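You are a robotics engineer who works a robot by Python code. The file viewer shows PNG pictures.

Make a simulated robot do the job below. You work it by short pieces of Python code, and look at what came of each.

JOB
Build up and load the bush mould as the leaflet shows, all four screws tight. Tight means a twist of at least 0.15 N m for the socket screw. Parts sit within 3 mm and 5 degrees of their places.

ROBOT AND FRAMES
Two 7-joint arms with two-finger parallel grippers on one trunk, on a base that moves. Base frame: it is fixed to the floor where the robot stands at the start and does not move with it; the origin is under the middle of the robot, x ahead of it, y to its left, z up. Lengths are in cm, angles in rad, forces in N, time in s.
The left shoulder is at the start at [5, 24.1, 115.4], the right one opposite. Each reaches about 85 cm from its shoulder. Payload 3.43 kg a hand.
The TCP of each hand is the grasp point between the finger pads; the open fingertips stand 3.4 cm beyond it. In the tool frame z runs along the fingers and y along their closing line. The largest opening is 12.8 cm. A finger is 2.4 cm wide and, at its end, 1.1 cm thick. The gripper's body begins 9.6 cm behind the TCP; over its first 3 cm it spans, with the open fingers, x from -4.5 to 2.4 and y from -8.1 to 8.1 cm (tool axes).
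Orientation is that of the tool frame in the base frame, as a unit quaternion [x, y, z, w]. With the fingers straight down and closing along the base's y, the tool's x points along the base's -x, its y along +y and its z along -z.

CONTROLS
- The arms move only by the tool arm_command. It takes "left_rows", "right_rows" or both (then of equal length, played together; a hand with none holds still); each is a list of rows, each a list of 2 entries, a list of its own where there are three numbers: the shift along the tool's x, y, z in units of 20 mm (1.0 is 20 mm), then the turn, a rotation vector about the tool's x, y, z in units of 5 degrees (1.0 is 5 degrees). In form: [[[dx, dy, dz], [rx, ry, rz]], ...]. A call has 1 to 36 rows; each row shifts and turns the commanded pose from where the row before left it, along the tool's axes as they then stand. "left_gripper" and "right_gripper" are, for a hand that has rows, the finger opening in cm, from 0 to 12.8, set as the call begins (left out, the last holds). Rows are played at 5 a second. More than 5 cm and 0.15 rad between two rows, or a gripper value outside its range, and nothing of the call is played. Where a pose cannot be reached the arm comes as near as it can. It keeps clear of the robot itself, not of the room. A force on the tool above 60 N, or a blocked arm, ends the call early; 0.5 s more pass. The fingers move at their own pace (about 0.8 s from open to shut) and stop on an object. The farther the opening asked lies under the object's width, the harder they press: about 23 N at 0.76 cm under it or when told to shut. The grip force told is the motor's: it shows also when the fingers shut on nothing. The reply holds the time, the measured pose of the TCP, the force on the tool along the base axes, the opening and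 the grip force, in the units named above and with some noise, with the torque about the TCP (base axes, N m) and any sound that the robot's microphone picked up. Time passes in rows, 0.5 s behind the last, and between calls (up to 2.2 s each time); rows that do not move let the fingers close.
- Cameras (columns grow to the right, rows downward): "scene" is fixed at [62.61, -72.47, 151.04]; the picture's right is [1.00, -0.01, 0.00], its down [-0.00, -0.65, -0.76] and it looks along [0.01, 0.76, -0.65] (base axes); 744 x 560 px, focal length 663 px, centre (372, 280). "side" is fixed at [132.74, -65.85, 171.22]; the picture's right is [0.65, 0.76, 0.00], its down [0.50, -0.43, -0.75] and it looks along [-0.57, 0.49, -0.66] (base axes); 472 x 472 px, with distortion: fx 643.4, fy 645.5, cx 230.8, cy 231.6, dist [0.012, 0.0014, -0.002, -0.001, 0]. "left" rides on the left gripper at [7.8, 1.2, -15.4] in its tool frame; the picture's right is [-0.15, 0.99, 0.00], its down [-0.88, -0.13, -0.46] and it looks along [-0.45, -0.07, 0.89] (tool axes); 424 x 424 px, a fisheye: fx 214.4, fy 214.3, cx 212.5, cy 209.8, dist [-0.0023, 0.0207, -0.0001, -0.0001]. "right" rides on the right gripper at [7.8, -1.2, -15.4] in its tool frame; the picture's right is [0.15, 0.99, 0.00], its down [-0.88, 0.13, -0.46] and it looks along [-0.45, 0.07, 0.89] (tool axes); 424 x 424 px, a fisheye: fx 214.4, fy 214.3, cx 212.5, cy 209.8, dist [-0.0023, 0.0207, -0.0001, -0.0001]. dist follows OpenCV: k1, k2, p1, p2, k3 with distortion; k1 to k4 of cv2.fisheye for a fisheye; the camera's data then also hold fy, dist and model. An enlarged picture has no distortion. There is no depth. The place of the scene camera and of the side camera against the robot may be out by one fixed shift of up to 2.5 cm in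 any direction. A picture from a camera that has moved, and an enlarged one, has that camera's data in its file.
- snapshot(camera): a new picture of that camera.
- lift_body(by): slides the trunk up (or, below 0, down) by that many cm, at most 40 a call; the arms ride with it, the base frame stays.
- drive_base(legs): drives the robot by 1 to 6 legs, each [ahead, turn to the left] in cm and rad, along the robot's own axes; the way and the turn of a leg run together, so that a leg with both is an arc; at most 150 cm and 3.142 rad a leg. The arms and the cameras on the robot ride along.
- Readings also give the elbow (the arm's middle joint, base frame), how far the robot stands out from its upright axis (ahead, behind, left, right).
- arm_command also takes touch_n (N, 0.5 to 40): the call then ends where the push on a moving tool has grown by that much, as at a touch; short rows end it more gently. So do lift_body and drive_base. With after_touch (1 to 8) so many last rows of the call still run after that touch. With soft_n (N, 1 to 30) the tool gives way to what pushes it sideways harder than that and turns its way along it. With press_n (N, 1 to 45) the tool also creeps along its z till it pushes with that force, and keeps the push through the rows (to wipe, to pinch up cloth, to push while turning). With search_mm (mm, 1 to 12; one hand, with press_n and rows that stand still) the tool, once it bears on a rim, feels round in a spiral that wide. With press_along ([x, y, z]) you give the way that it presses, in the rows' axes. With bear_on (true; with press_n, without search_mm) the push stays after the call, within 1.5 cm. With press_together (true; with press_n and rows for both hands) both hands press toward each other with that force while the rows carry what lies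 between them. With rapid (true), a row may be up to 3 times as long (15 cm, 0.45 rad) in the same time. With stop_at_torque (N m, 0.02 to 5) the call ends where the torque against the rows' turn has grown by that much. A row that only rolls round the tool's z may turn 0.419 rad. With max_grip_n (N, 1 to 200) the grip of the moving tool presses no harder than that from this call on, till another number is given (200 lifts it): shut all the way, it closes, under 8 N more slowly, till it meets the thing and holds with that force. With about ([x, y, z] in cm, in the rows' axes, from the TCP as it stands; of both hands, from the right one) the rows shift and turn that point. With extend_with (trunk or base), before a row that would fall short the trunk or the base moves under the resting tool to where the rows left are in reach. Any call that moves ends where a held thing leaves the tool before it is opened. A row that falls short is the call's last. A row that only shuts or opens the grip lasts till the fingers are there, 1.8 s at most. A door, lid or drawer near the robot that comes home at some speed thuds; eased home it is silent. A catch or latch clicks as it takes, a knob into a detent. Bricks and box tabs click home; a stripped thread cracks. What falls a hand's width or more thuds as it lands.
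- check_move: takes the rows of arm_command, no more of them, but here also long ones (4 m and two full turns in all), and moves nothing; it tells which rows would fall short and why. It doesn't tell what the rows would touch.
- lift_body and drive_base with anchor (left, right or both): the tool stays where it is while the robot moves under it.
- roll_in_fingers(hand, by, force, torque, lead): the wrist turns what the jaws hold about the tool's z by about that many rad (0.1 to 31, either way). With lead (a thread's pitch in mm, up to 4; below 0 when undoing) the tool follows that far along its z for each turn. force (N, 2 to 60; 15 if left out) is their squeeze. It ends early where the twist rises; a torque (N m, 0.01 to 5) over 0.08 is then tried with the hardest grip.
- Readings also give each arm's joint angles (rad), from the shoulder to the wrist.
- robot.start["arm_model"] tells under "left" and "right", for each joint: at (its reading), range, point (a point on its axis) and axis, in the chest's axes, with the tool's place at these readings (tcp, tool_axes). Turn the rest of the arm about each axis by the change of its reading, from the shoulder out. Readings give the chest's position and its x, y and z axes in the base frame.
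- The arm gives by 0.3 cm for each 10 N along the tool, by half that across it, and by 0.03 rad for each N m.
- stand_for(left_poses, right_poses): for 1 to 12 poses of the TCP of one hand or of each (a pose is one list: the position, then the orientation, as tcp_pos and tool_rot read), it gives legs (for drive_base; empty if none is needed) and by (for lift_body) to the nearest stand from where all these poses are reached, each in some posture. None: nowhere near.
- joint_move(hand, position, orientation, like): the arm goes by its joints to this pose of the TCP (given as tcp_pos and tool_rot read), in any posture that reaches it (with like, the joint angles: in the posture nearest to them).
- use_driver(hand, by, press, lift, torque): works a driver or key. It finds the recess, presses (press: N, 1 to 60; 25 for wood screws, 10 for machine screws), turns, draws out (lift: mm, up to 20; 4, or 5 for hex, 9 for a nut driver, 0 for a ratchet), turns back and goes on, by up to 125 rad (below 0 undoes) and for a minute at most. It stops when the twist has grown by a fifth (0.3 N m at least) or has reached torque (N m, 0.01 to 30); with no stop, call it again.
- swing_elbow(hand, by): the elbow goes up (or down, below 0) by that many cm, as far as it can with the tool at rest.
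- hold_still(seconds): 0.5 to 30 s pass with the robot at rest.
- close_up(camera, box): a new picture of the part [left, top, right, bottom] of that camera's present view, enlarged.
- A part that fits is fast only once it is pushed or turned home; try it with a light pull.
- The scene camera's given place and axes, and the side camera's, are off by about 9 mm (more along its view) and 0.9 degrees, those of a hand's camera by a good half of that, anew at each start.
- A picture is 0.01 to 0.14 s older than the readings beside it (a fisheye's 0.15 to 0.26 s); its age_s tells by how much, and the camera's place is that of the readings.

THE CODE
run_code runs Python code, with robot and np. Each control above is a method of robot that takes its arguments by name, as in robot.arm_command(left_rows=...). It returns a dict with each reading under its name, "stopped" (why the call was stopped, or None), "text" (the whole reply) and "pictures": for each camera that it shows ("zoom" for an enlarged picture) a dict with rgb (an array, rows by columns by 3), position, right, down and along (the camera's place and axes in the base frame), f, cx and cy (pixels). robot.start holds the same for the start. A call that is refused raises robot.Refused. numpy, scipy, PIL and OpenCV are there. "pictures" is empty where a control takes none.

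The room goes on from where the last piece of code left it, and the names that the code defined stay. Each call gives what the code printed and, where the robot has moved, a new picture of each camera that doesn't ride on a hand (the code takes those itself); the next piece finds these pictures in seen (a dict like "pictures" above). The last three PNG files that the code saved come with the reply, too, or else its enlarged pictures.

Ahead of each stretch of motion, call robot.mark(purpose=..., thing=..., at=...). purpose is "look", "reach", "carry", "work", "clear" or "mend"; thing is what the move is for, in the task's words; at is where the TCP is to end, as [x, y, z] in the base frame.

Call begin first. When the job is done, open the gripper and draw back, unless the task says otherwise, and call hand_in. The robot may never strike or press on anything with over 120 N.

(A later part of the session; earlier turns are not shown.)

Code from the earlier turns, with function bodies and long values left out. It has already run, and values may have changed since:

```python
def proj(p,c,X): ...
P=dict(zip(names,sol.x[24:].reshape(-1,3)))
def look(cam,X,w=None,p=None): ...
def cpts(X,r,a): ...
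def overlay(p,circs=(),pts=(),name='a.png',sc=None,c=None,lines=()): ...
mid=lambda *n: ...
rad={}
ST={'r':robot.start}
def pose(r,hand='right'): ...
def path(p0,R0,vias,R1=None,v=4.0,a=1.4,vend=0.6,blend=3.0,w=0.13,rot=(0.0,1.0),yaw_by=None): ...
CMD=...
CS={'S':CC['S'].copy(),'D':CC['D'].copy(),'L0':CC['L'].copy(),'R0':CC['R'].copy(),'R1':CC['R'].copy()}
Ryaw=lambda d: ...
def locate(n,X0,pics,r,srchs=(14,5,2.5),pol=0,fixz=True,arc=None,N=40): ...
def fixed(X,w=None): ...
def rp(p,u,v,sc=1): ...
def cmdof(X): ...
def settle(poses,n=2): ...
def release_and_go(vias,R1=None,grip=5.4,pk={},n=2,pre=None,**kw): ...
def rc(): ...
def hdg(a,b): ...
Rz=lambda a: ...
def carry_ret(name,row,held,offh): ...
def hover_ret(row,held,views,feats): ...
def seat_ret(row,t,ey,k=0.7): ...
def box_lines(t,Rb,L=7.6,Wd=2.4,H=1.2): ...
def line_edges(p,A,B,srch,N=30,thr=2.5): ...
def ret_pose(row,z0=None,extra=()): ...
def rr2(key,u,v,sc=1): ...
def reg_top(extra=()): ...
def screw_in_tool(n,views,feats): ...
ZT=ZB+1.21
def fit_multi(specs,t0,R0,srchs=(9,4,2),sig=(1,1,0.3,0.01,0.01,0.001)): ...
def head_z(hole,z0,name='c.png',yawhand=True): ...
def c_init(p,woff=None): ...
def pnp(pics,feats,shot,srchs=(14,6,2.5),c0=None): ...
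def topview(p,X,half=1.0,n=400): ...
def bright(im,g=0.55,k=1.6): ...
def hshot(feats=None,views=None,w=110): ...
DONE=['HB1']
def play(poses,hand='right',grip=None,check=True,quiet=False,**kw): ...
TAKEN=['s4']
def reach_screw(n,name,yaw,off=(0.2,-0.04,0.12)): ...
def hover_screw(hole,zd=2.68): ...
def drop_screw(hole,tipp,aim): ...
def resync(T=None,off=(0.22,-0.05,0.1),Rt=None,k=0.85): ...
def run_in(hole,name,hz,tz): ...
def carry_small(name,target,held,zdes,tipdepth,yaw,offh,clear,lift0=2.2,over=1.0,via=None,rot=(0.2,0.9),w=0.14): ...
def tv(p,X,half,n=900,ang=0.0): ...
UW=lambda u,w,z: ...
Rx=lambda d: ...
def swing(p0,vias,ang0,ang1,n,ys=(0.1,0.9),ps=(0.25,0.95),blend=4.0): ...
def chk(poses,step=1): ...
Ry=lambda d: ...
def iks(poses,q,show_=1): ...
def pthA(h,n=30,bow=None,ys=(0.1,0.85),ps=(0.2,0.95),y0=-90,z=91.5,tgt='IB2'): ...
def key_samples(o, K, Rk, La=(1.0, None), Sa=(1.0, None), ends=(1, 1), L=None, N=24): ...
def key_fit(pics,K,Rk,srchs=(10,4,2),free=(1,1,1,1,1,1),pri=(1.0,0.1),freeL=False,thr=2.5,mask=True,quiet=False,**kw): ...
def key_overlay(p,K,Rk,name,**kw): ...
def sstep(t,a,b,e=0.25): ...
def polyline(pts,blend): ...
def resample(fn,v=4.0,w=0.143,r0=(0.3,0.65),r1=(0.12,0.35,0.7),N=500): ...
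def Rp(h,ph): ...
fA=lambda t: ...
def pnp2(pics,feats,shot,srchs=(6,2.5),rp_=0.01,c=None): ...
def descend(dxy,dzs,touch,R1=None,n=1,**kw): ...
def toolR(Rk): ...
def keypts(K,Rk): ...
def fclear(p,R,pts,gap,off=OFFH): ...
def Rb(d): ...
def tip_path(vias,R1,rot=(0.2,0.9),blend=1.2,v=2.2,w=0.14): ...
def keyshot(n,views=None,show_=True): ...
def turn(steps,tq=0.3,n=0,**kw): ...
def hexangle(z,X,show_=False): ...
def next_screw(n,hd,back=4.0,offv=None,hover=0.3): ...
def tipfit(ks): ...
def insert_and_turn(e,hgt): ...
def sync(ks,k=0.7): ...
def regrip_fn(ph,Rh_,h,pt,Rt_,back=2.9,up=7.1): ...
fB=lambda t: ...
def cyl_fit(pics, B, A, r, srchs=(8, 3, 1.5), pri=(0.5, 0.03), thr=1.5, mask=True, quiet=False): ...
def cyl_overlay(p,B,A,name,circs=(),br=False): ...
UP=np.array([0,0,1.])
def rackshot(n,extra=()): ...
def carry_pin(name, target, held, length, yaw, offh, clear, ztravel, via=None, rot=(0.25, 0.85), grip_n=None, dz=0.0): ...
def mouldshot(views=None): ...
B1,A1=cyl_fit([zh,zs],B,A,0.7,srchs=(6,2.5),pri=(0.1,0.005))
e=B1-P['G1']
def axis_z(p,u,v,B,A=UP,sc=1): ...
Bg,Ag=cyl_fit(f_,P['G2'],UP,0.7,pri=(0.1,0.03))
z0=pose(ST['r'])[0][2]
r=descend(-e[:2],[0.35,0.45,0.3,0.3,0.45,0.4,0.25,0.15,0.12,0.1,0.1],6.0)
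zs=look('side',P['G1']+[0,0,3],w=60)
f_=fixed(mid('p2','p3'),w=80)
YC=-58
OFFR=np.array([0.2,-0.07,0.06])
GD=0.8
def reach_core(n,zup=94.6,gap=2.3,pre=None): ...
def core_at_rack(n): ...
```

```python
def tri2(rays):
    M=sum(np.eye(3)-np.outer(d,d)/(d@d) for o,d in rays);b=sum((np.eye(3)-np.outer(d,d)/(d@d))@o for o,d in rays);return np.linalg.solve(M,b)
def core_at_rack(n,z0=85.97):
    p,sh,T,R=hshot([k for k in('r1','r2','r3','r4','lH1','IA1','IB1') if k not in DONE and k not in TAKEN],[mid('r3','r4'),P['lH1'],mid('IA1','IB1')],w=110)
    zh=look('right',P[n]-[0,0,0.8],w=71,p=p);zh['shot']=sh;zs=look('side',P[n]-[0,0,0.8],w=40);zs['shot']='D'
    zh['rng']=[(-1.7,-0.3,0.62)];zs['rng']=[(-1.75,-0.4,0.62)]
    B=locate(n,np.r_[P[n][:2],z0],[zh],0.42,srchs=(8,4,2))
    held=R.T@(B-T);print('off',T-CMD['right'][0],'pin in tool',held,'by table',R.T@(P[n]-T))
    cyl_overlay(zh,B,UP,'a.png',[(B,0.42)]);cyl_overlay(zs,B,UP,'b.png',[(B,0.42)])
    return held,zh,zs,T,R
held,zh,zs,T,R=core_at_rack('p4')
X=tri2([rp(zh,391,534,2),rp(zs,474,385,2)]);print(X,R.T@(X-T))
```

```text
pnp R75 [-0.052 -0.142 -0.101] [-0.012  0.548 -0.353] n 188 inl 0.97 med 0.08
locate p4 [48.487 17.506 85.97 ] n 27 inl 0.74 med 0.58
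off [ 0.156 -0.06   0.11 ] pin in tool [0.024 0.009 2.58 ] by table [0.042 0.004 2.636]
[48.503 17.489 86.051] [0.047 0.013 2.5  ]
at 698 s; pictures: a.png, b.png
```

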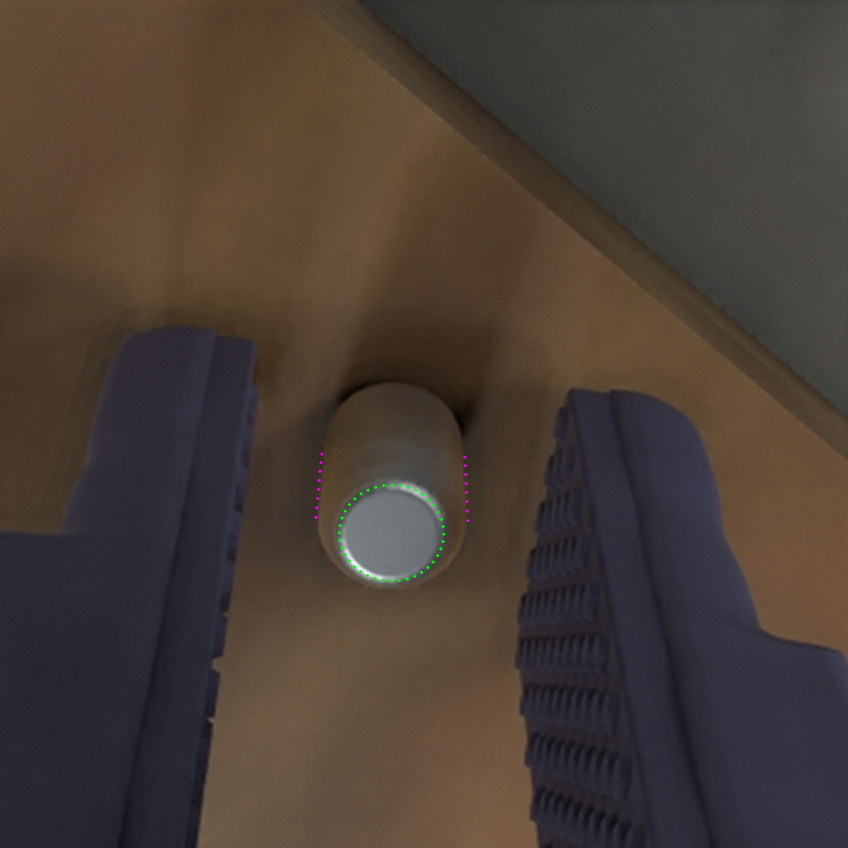

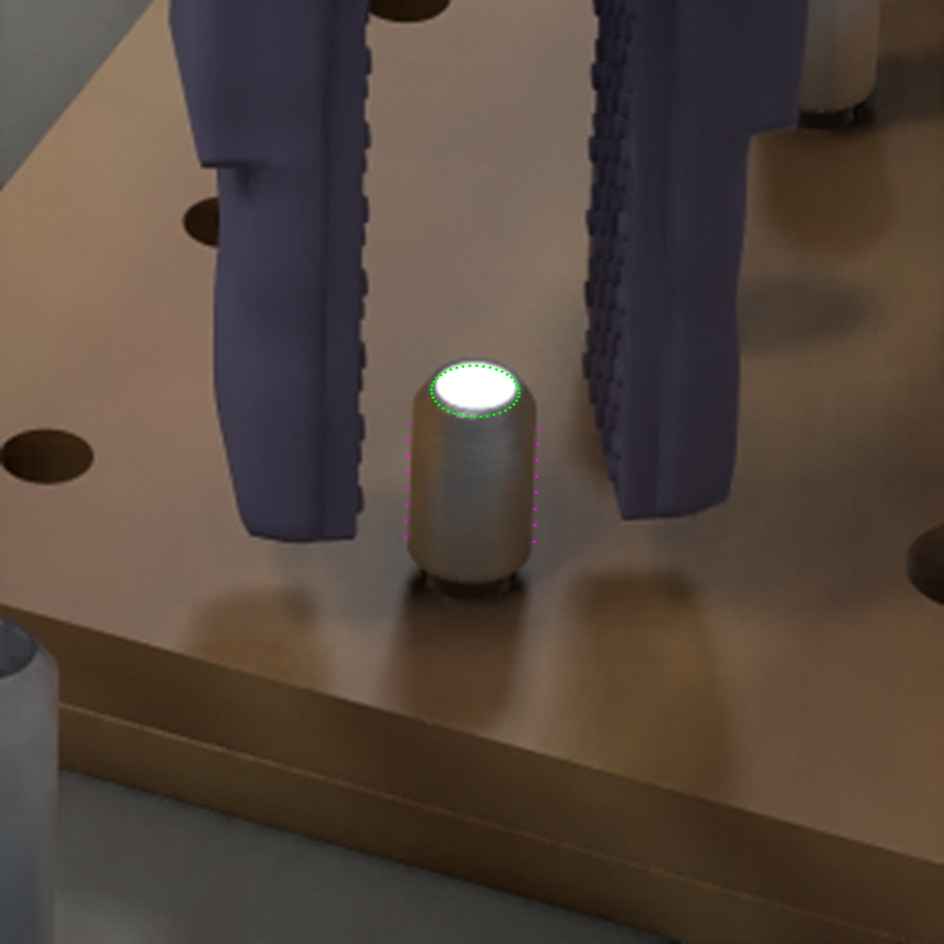

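```python
ZF=ZT-1.0;LC=3.3
def carry_core(ins,held,offh,clear=0.45,zt_bottom=90.7):
    p0,R0=CMD['right'];low=held[2]+LC;R1=Ryaw(YC)
    if abs(held[1])>0.08:
        play([(p0+R0[:,1]*held[1]*0.9,R0)],quiet=True);p0,R0=CMD['right']
    h=np.r_[P[ins][:2]-(R1@[held[0],0,0])[:2],ZF+clear+low]-offh;zt=zt_bottom+low
    robot.mark(purpose='carry',thing='core pin',at=list(map(float,h-[0,0,clear+1.3])))
    poses=[(p0,R0)]+path(p0,R0,[np.r_[p0[:2],zt],np.r_[h[:2],zt],h],R1,blend=[3.5,2.0],vend=0.4,rot=(0.25,0.85),w=0.14)
    r=play(settle(poses),grip=0.0);print(len(poses),rc());return low
def core_shot(ins,low,hx=0.0,show_=True):
    p,sh,T,R=mouldshot([mid('IA1','IB1'),mid('IA2','IB2'),P['lH1'],P['lH2']]);print('off',T-CMD['right'][0],'tilt',np.degrees(R[:2,2]))
    B=T+R@np.array([hx,0,low]);A=-R[:,2];F=np.r_[P[ins][:2],ZF];print('bottom by tool',B-F)
    zh=look('right',B+[0,0,1],w=71,p=p);zh['shot']=sh;zs=look('side',B+[0,0,1],w=40);zs['shot']='D';zc=look('scene',B+[0,0,1],w=50);zc['shot']='S'
    for z,nm in zip([zh,zs,zc],('a.png','b.png','c.png')):
        z['rng']=[(0.2,1.2,0.4),(1.5,2.3,0.6)]
        if show_: cyl_overlay(z,B,A,nm,[(F,0.423),(B,0.3),(B+A*LC,0.42)])
    return dict(p=p,sh=sh,T=T,R=R,B=B,A=A,F=F,zh=zh,zs=zs,zc=zc)
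held=np.array([0.04,0.01,2.53])
LOW=carry_core('IB2',held,np.array([0.02,-0.1,0.08]))
cs=core_shot('IB2',LOW,held[0])
```

```text
t 702.0 stop None pos [60.32 -2.56 91.39] yaw -35.27 tilt [0.14 0.44] F [0.7, 0.2, -0.4] T [0.01, 0.03, -0.02] gap 1.1 15.0
   q [1.408, 1.375, -1.396, 2.119, -1.59, 1.593, 2.009] elbow [53.1, -31.74, 114.4] chest [9.66, 3.33, 115.14]
13 [-0.047  0.039 -0.053]
pnp R76 [-0.028 -0.097  0.089] [ 0.088 -0.286  0.439] n 127 inl 0.94 med 0.13
off [-0.002 -0.06  -0.11 ] tilt [0.081 0.367]
bottom by tool [-0.014  0.077  0.26 ]
at 702 s; pictures: scene, side, a.png, b.png, c.png
```

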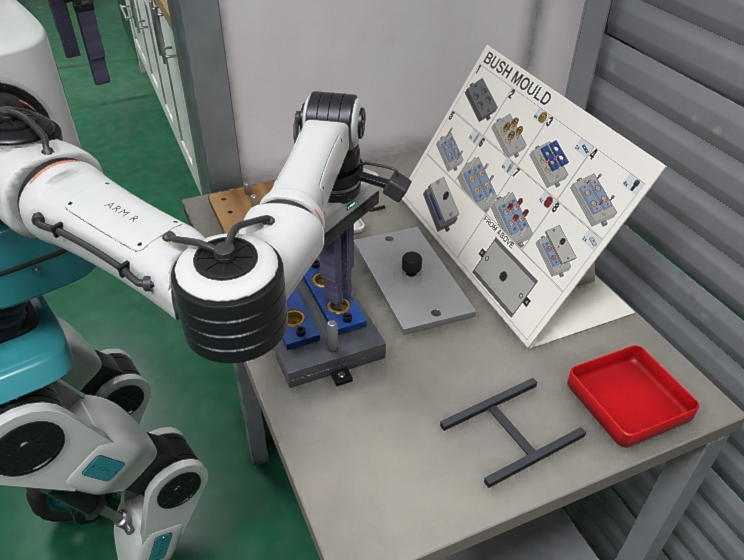

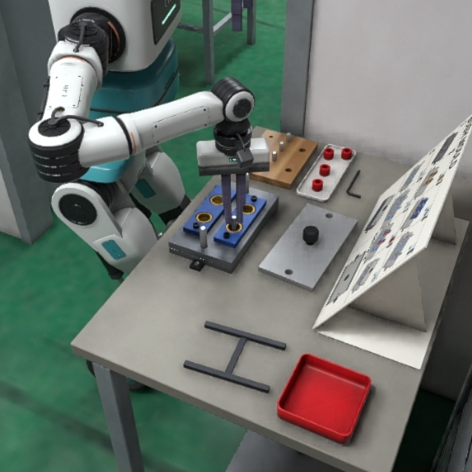

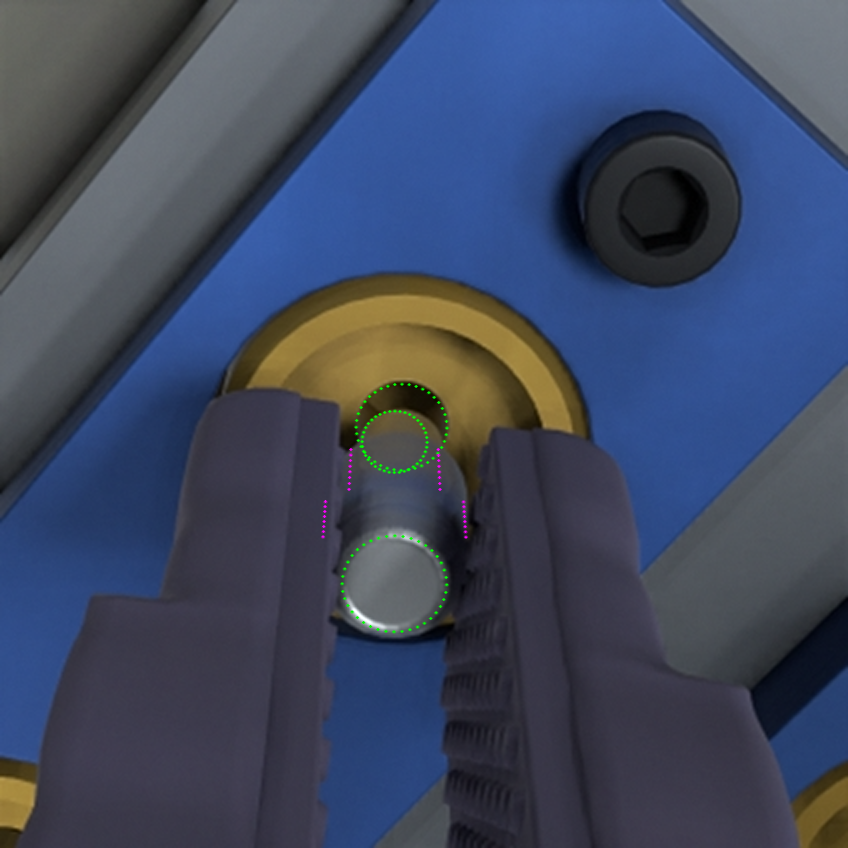

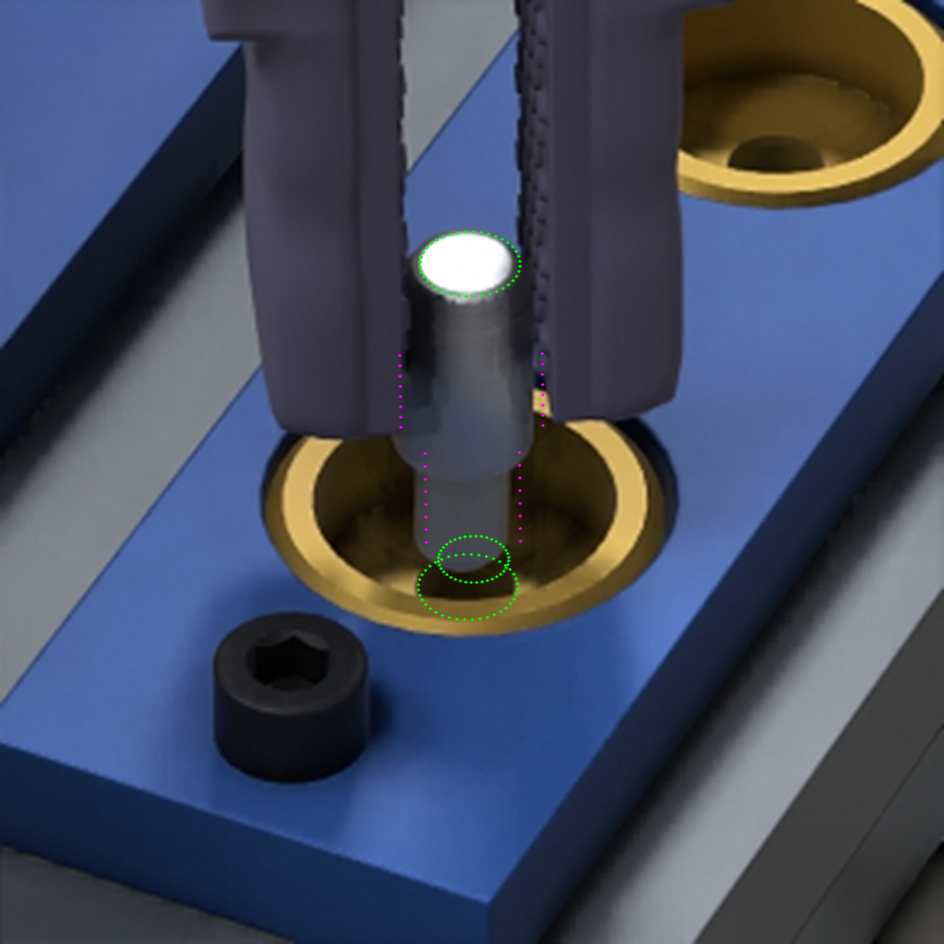

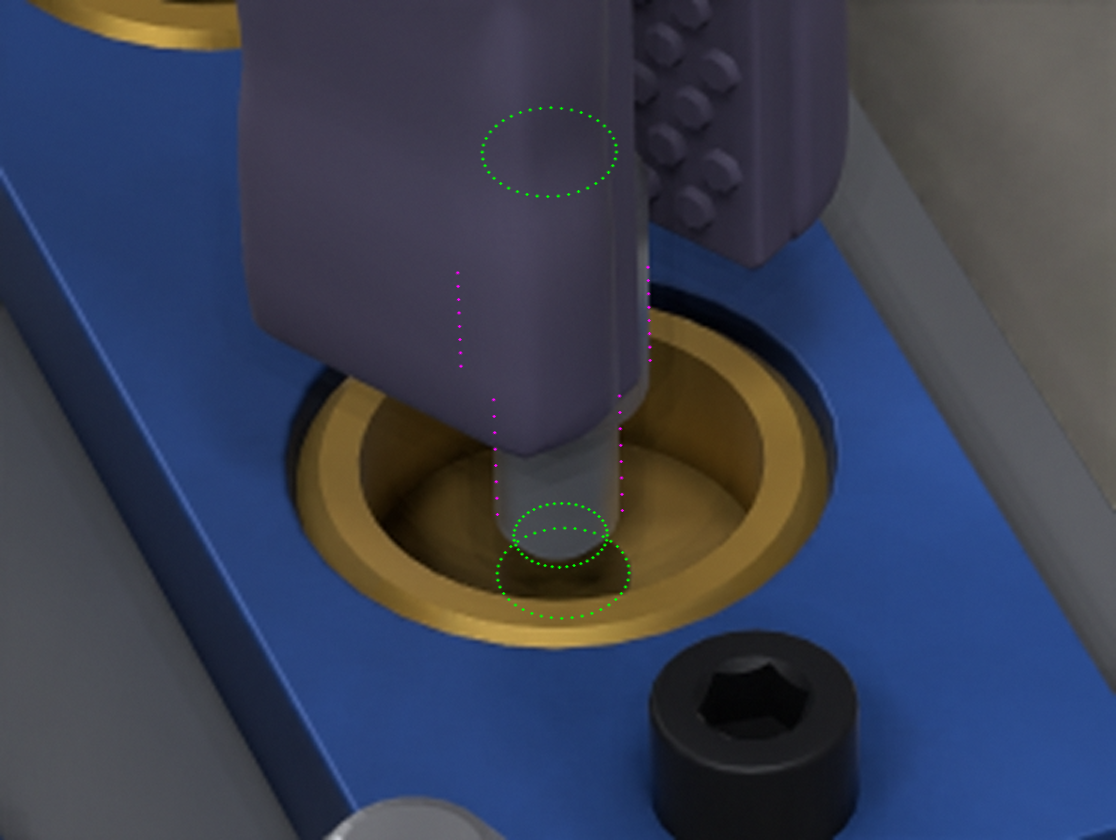

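```python
def core_err(cs,use_scene=True):
    zs,zc,zh=cs['zs'],cs['zc'],cs['zh'];zs['rng']=[(0.35,1.05,0.39)];zc['rng']=[(0.35,0.8,0.39)];zh['rng']=[(0.3,0.6,0.39)]
    B,A=cyl_fit([zs,zh]+([zc] if use_scene else []),cs['B'],cs['A'],0.4,srchs=(7,2.5),pri=(0.05,0.004),thr=1.0);e=B-cs['F'];print('err',e);return e
def seat_core(e,h):
    z0=pose(ST['r'])[0][2]
    r=descend(-e[:2],[0.03,max(h-0.15,0.05),0.15,0.15,0.3,0.35,0.25,0.15,0.12,0.1],4.0)
    print('went',round(z0-pose(r)[0][2],2),rc());return r
e=core_err(cs)
r=seat_core(e,0.35)
cs=core_shot('IB2',LOW,held[0])
```

```text
cyl d [-0.006 -0.109] lean [-0.07 -0.37] [(24, 0.67, -0.68), (22, 0.27, -1.0), (24, 0.5, -1.1)]
err [-0.02  -0.032  0.26 ]
t 704.4 stop None pos [60.14 -2.51 89.68] yaw -35.27 tilt [0.14 0.44] F [-0.3, 0.5, 1.6] T [-0.03, 0.02, 0.0] gap 1.1 14.9
   q [1.372, 1.372, -1.415, 2.114, -1.627, 1.552, 2.007] elbow [52.94, -31.82, 113.41] chest [9.65, 3.34, 115.15]
went 1.71 [-0.247  0.057  0.037]
pnp R77 [-0.035  0.038 -0.055] [-2.505 -0.416 -0.223] n 119 inl 0.93 med 0.14
off [ 0.057 -0.105  0.037] tilt [0.101 0.361]
bottom by tool [ 0.067  0.064 -1.393]
at 704 s; pictures: scene, side, a.png, b.png, c.png
```

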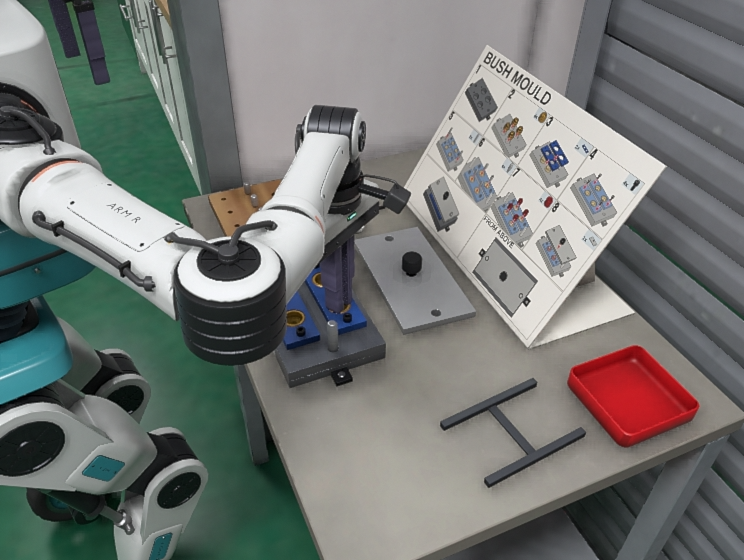

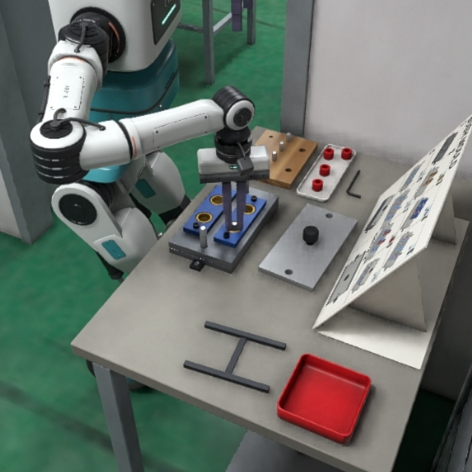

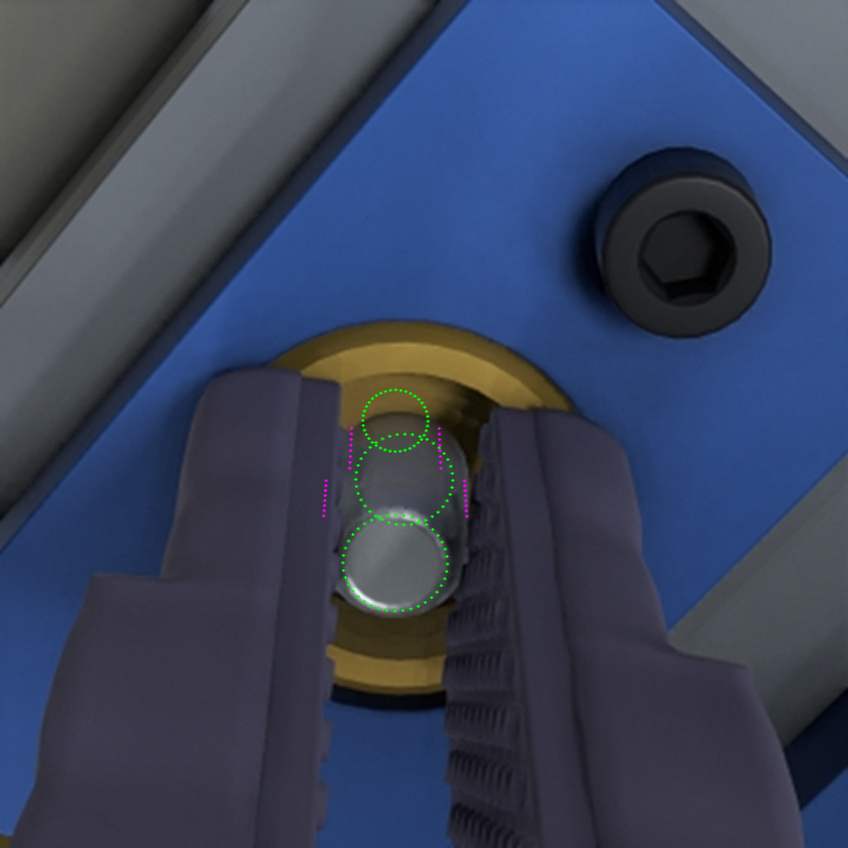

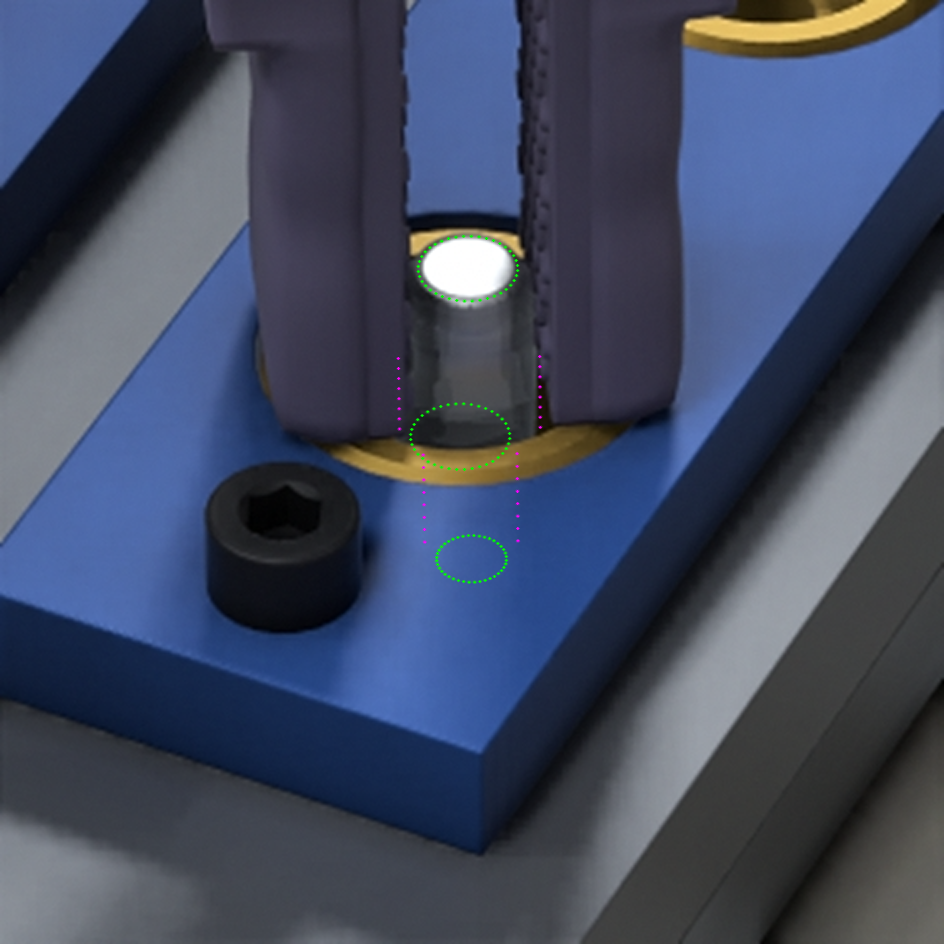

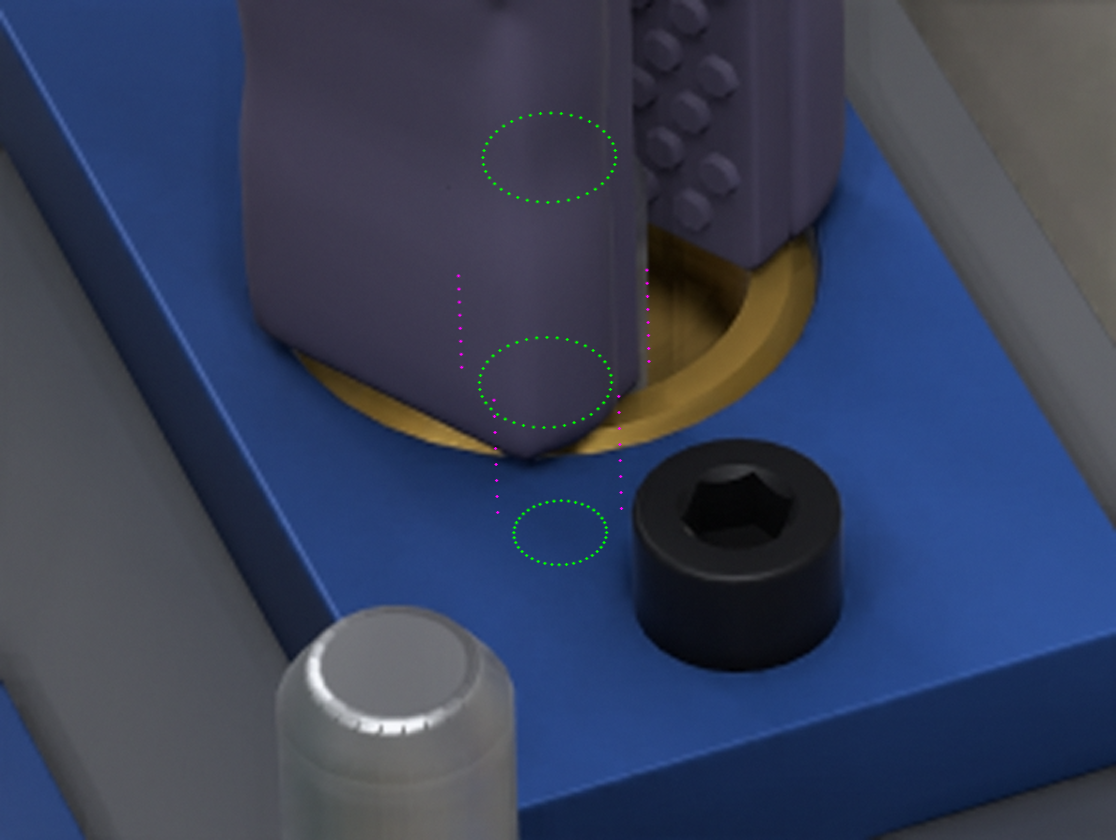

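```python
def core_check(ins,names=('c.png',)):
    X=np.r_[P[ins][:2],87.15];zs=look('side',X-[0,0,0.5],w=40);zs['shot']='D';zs['rng']=[(-0.9,-0.3,0.6)]
    cyl_overlay(zs,X,UP,names[0],[(X,0.42),(P[ins],rad[ins])]);return zs
def reach_core(n,zup=94.6,gap=2.4):
    gp=np.r_[P[n][:2],86.02+3.4-0.82]-OFFR;p0=CMD['right'][0]
    robot.mark(purpose='reach',thing='core pin',at=list(map(float,gp)))
    r=release_and_go([np.r_[p0[:2],zup+0.3],np.r_[gp[:2],zup+0.3],gp],Ryaw(YC),grip=gap,pk=dict(blend=[2.2,3.5],rot=(0.25,0.8),vend=0.4));print(rc())
    return core_at_rack(n,86.02)
OFFR=np.array([0.17,-0.07,0.1])
held,zh,zs,T,R=reach_core('p3')
zz=core_check('IB2')
```

```text
t 708.2 stop None pos [46.59 21.7  88.43] yaw -35.17 tilt [-0.01  0.36] F [-1.0, 0.1, 0.0] T [-0.01, -0.01, 0.0] gap 2.39 0.0
   q [1.457, 0.492, -1.538, 1.888, -1.676, 1.58, 2.662] elbow [58.71, -6.03, 112.0] chest [9.66, 3.34, 115.2]
[ 0.006  0.091 -0.07 ]
pnp R78 [-0.08  -0.047 -0.089] [-0.127 -0.175 -0.248] n 137 inl 0.99 med 0.08
locate p3 [46.765 21.532 86.02 ] n 23 inl 0.7 med 0.38
off [ 0.275 -0.024  0.048] pin in tool [-0.045  0.106  2.528] by table [-0.059  0.107  2.645]
at 708 s; pictures: scene, side, a.png, b.png, c.png
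```

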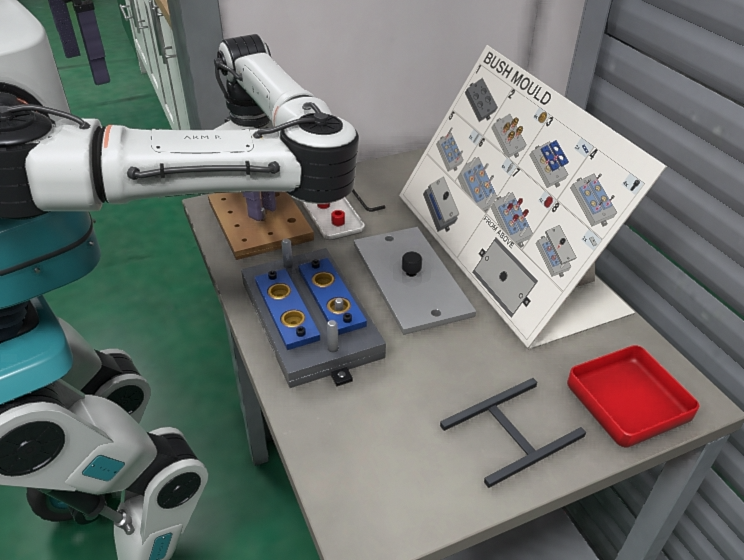

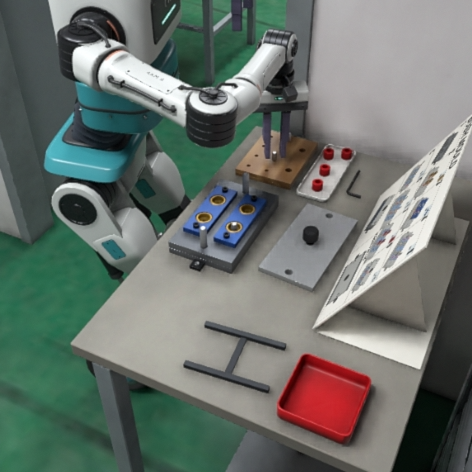

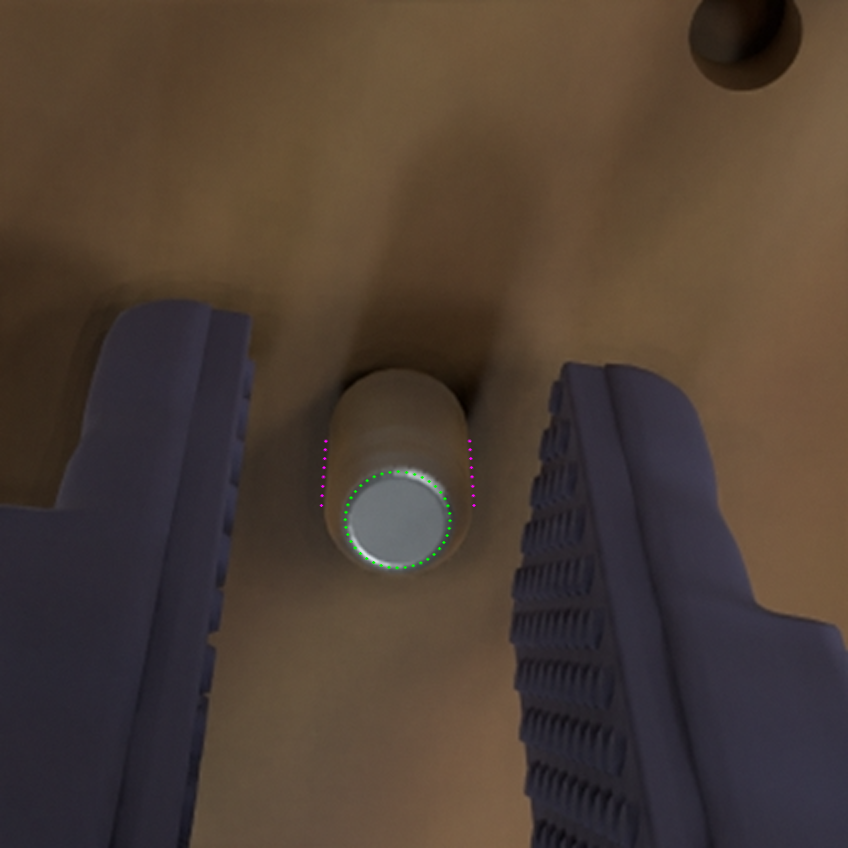

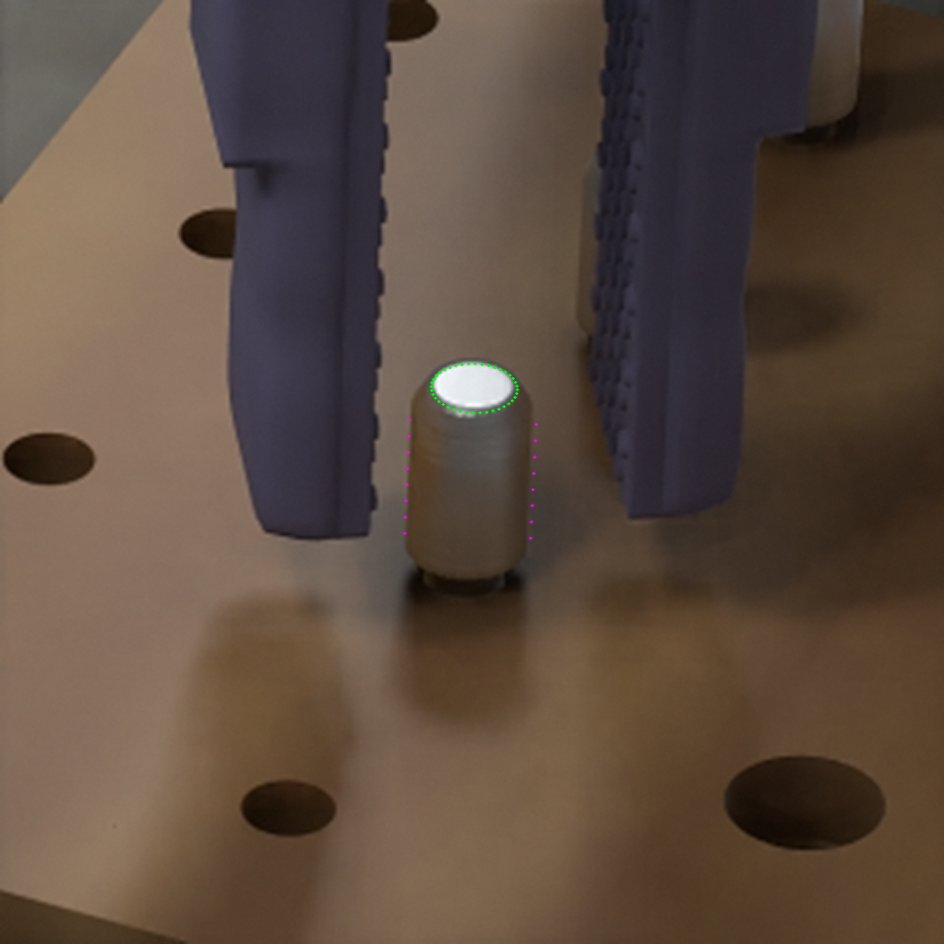

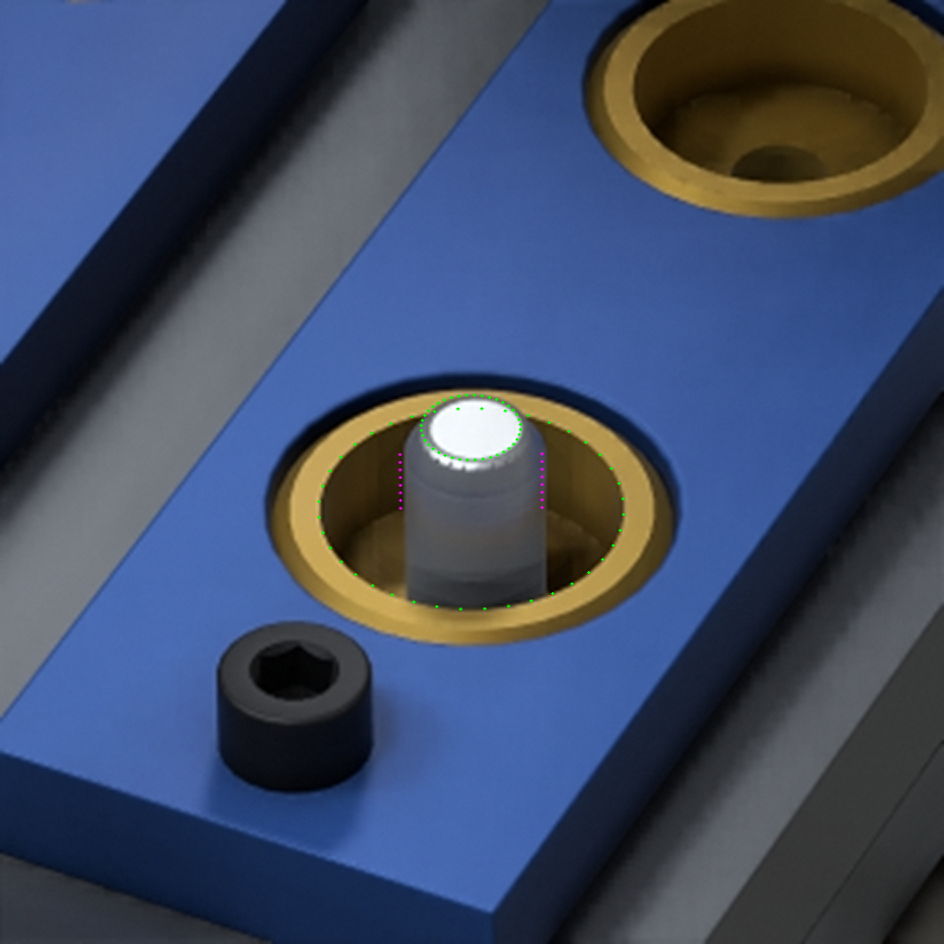

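```python
LC=3.22
LOW=carry_core('IA2',held,np.array([0.03,-0.09,0.0]),clear=0.4)
cs=core_shot('IA2',LOW,held[0]);e=core_err(cs)
```

```text
t 712.6 stop None pos [54.04 -5.28 91.28] yaw -35.28 tilt [0.1  0.33] F [-0.2, -0.3, -0.5] T [0.0, -0.03, -0.01] gap 1.09 15.1
   q [1.374, 1.518, -1.381, 2.367, -1.585, 1.567, 2.115] elbow [49.91, -35.2, 114.83] chest [9.66, 3.33, 115.2]
14 [-0.147  0.013 -0.111]
pnp R79 [ 0.006 -0.009  0.096] [ 3.823 -3.082 -0.092] n 185 inl 0.96 med 0.22
off [ 0.053 -0.01  -0.218] tilt [0.356 0.348]
bottom by tool [0.059 0.116 0.182]
cyl d [ 0.072 -0.076] lean [-0.35 -0.35] [(23, 0.83, -0.61), (6, 0.83, -0.07), (20, 0.6, -0.87)]
err [0.131 0.039 0.182]
at 713 s; pictures: scene, side, a.png, b.png, c.png
```

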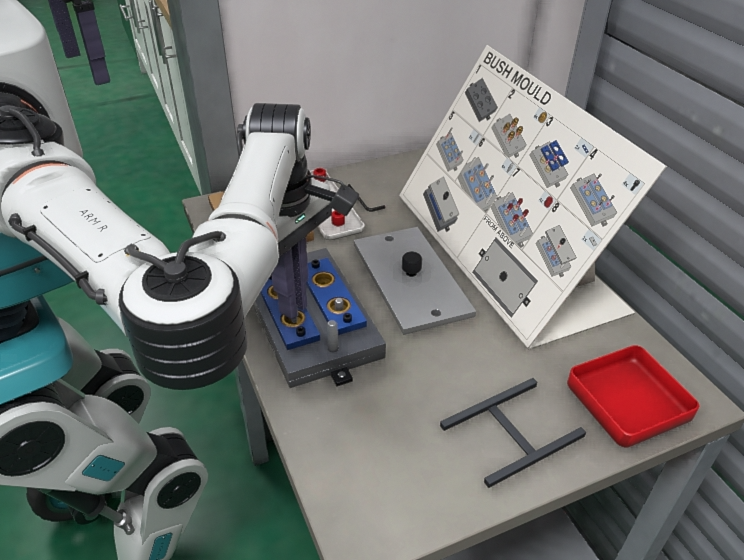

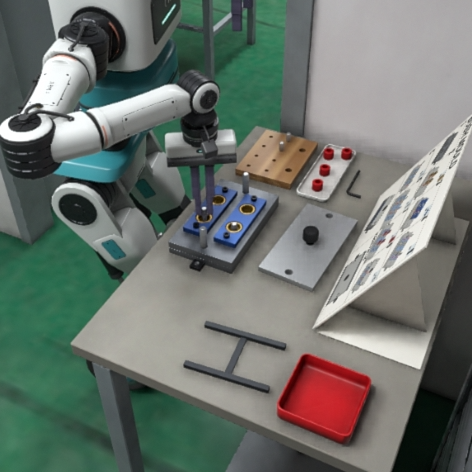

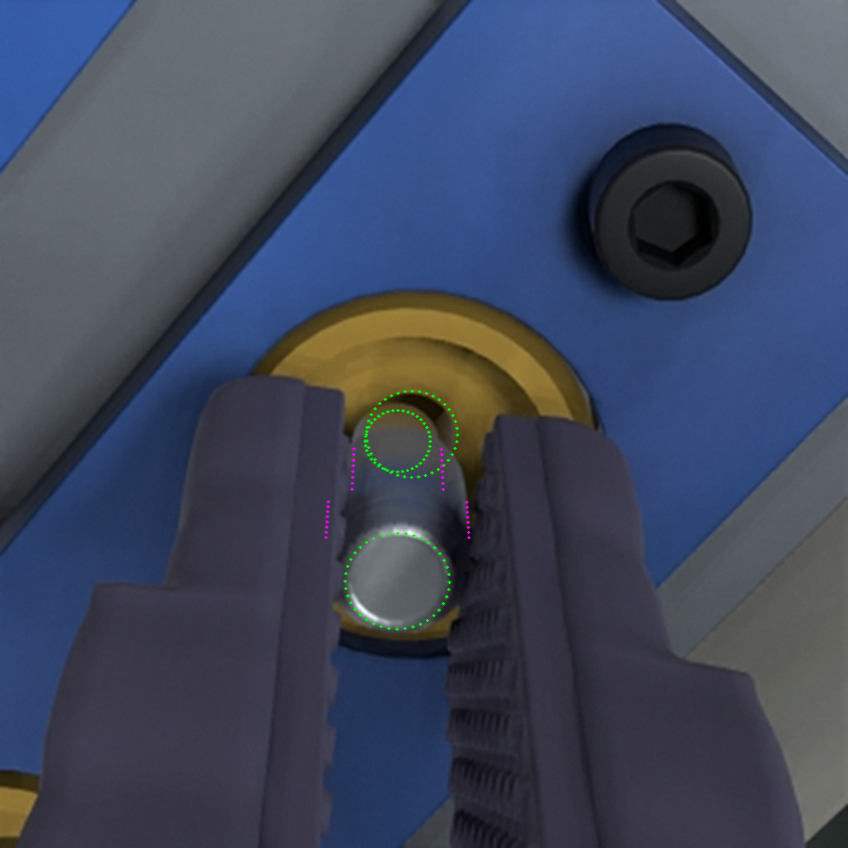

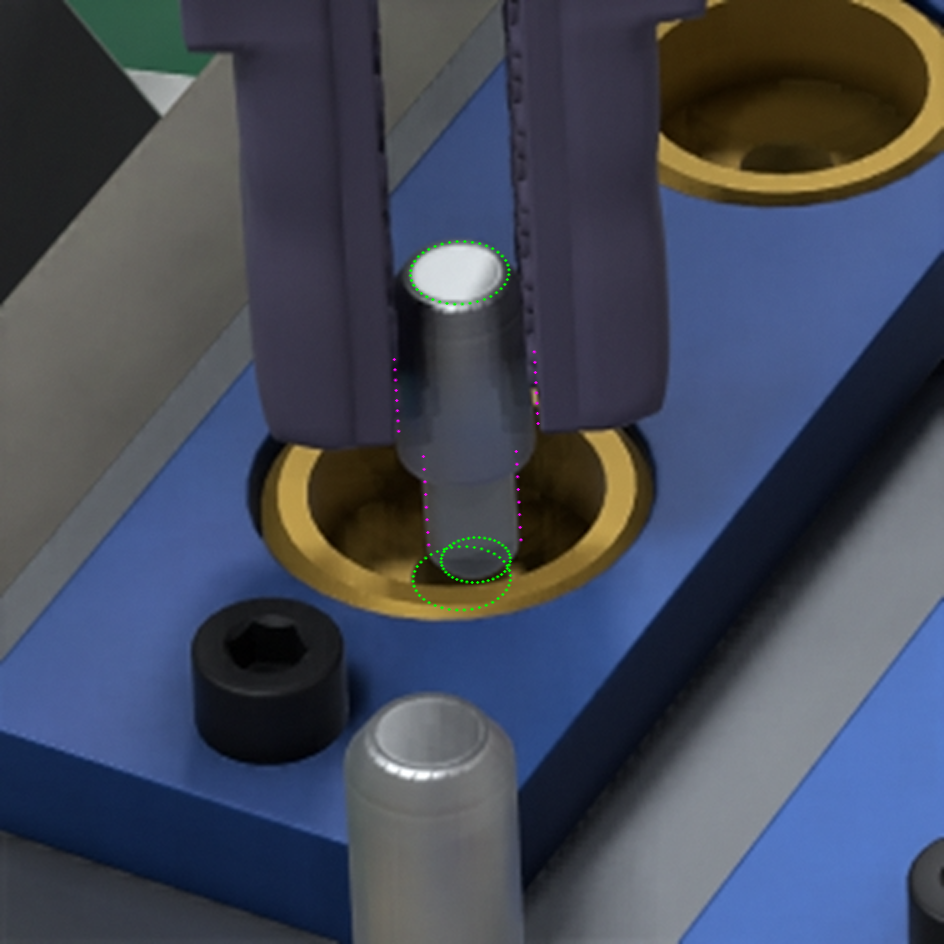

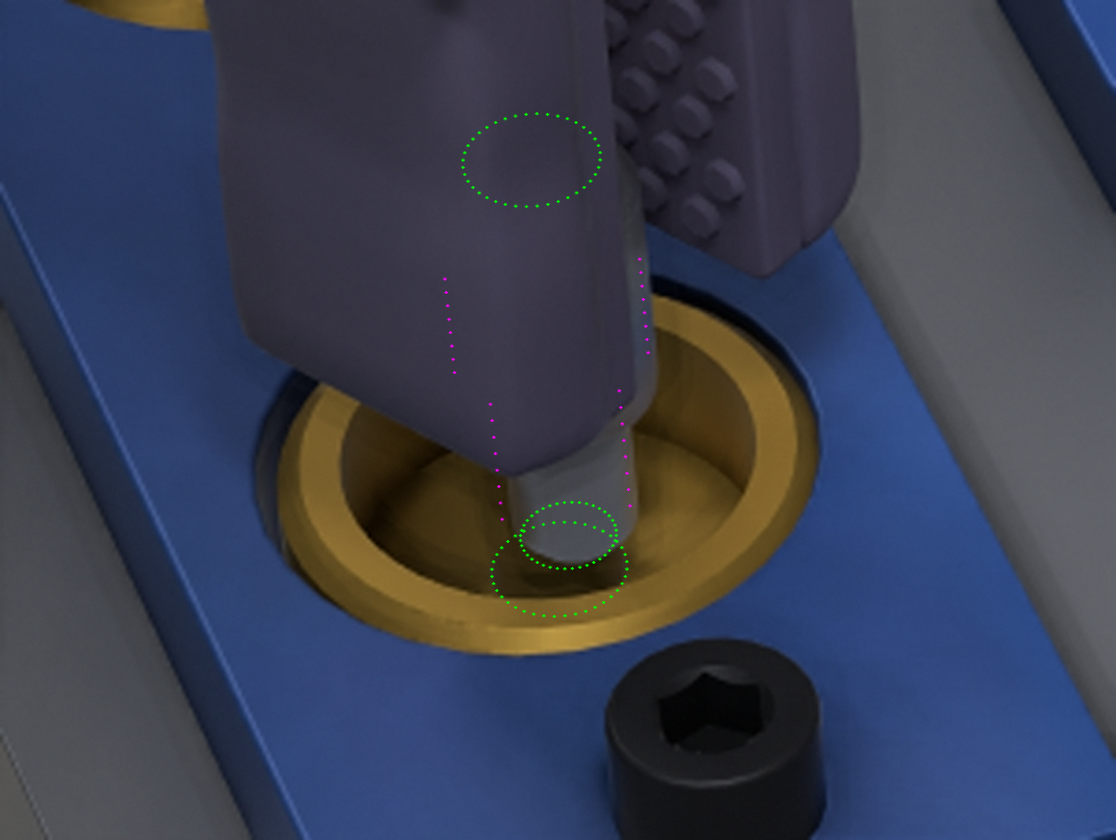

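```python
def seat_core(e,h):
    z0=pose(ST['r'])[0][2]
    r=descend(-e[:2],[0.0,max(h-0.1,0.05),0.15,0.15,0.3,0.35,0.25,0.15,0.1,0.08],4.0)
    print('went',round(z0-pose(r)[0][2],2),rc());return r
r=seat_core(e*0.9,0.24)
cs=core_shot('IA2',LOW,held[0])
```

```text
t 715.0 stop None pos [53.9  -5.34 89.61] yaw -35.27 tilt [0.14 0.44] F [0.2, -0.2, 0.3] T [0.01, -0.02, 0.0] gap 1.09 15.4
   q [1.335, 1.52, -1.407, 2.372, -1.632, 1.524, 2.119] elbow [49.83, -35.05, 114.69] chest [9.66, 3.34, 115.2]
went 1.67 [-0.169 -0.012 -0.111]
pnp R80 [ 0.014  0.074 -0.056] [ 1.744 -3.11   0.518] n 148 inl 0.99 med 0.23
off [ 0.016 -0.064 -0.115] tilt [0.361 0.356]
bottom by tool [-0.096  0.027 -1.385]
at 715 s; pictures: scene, side, a.png, b.png, c.png
```

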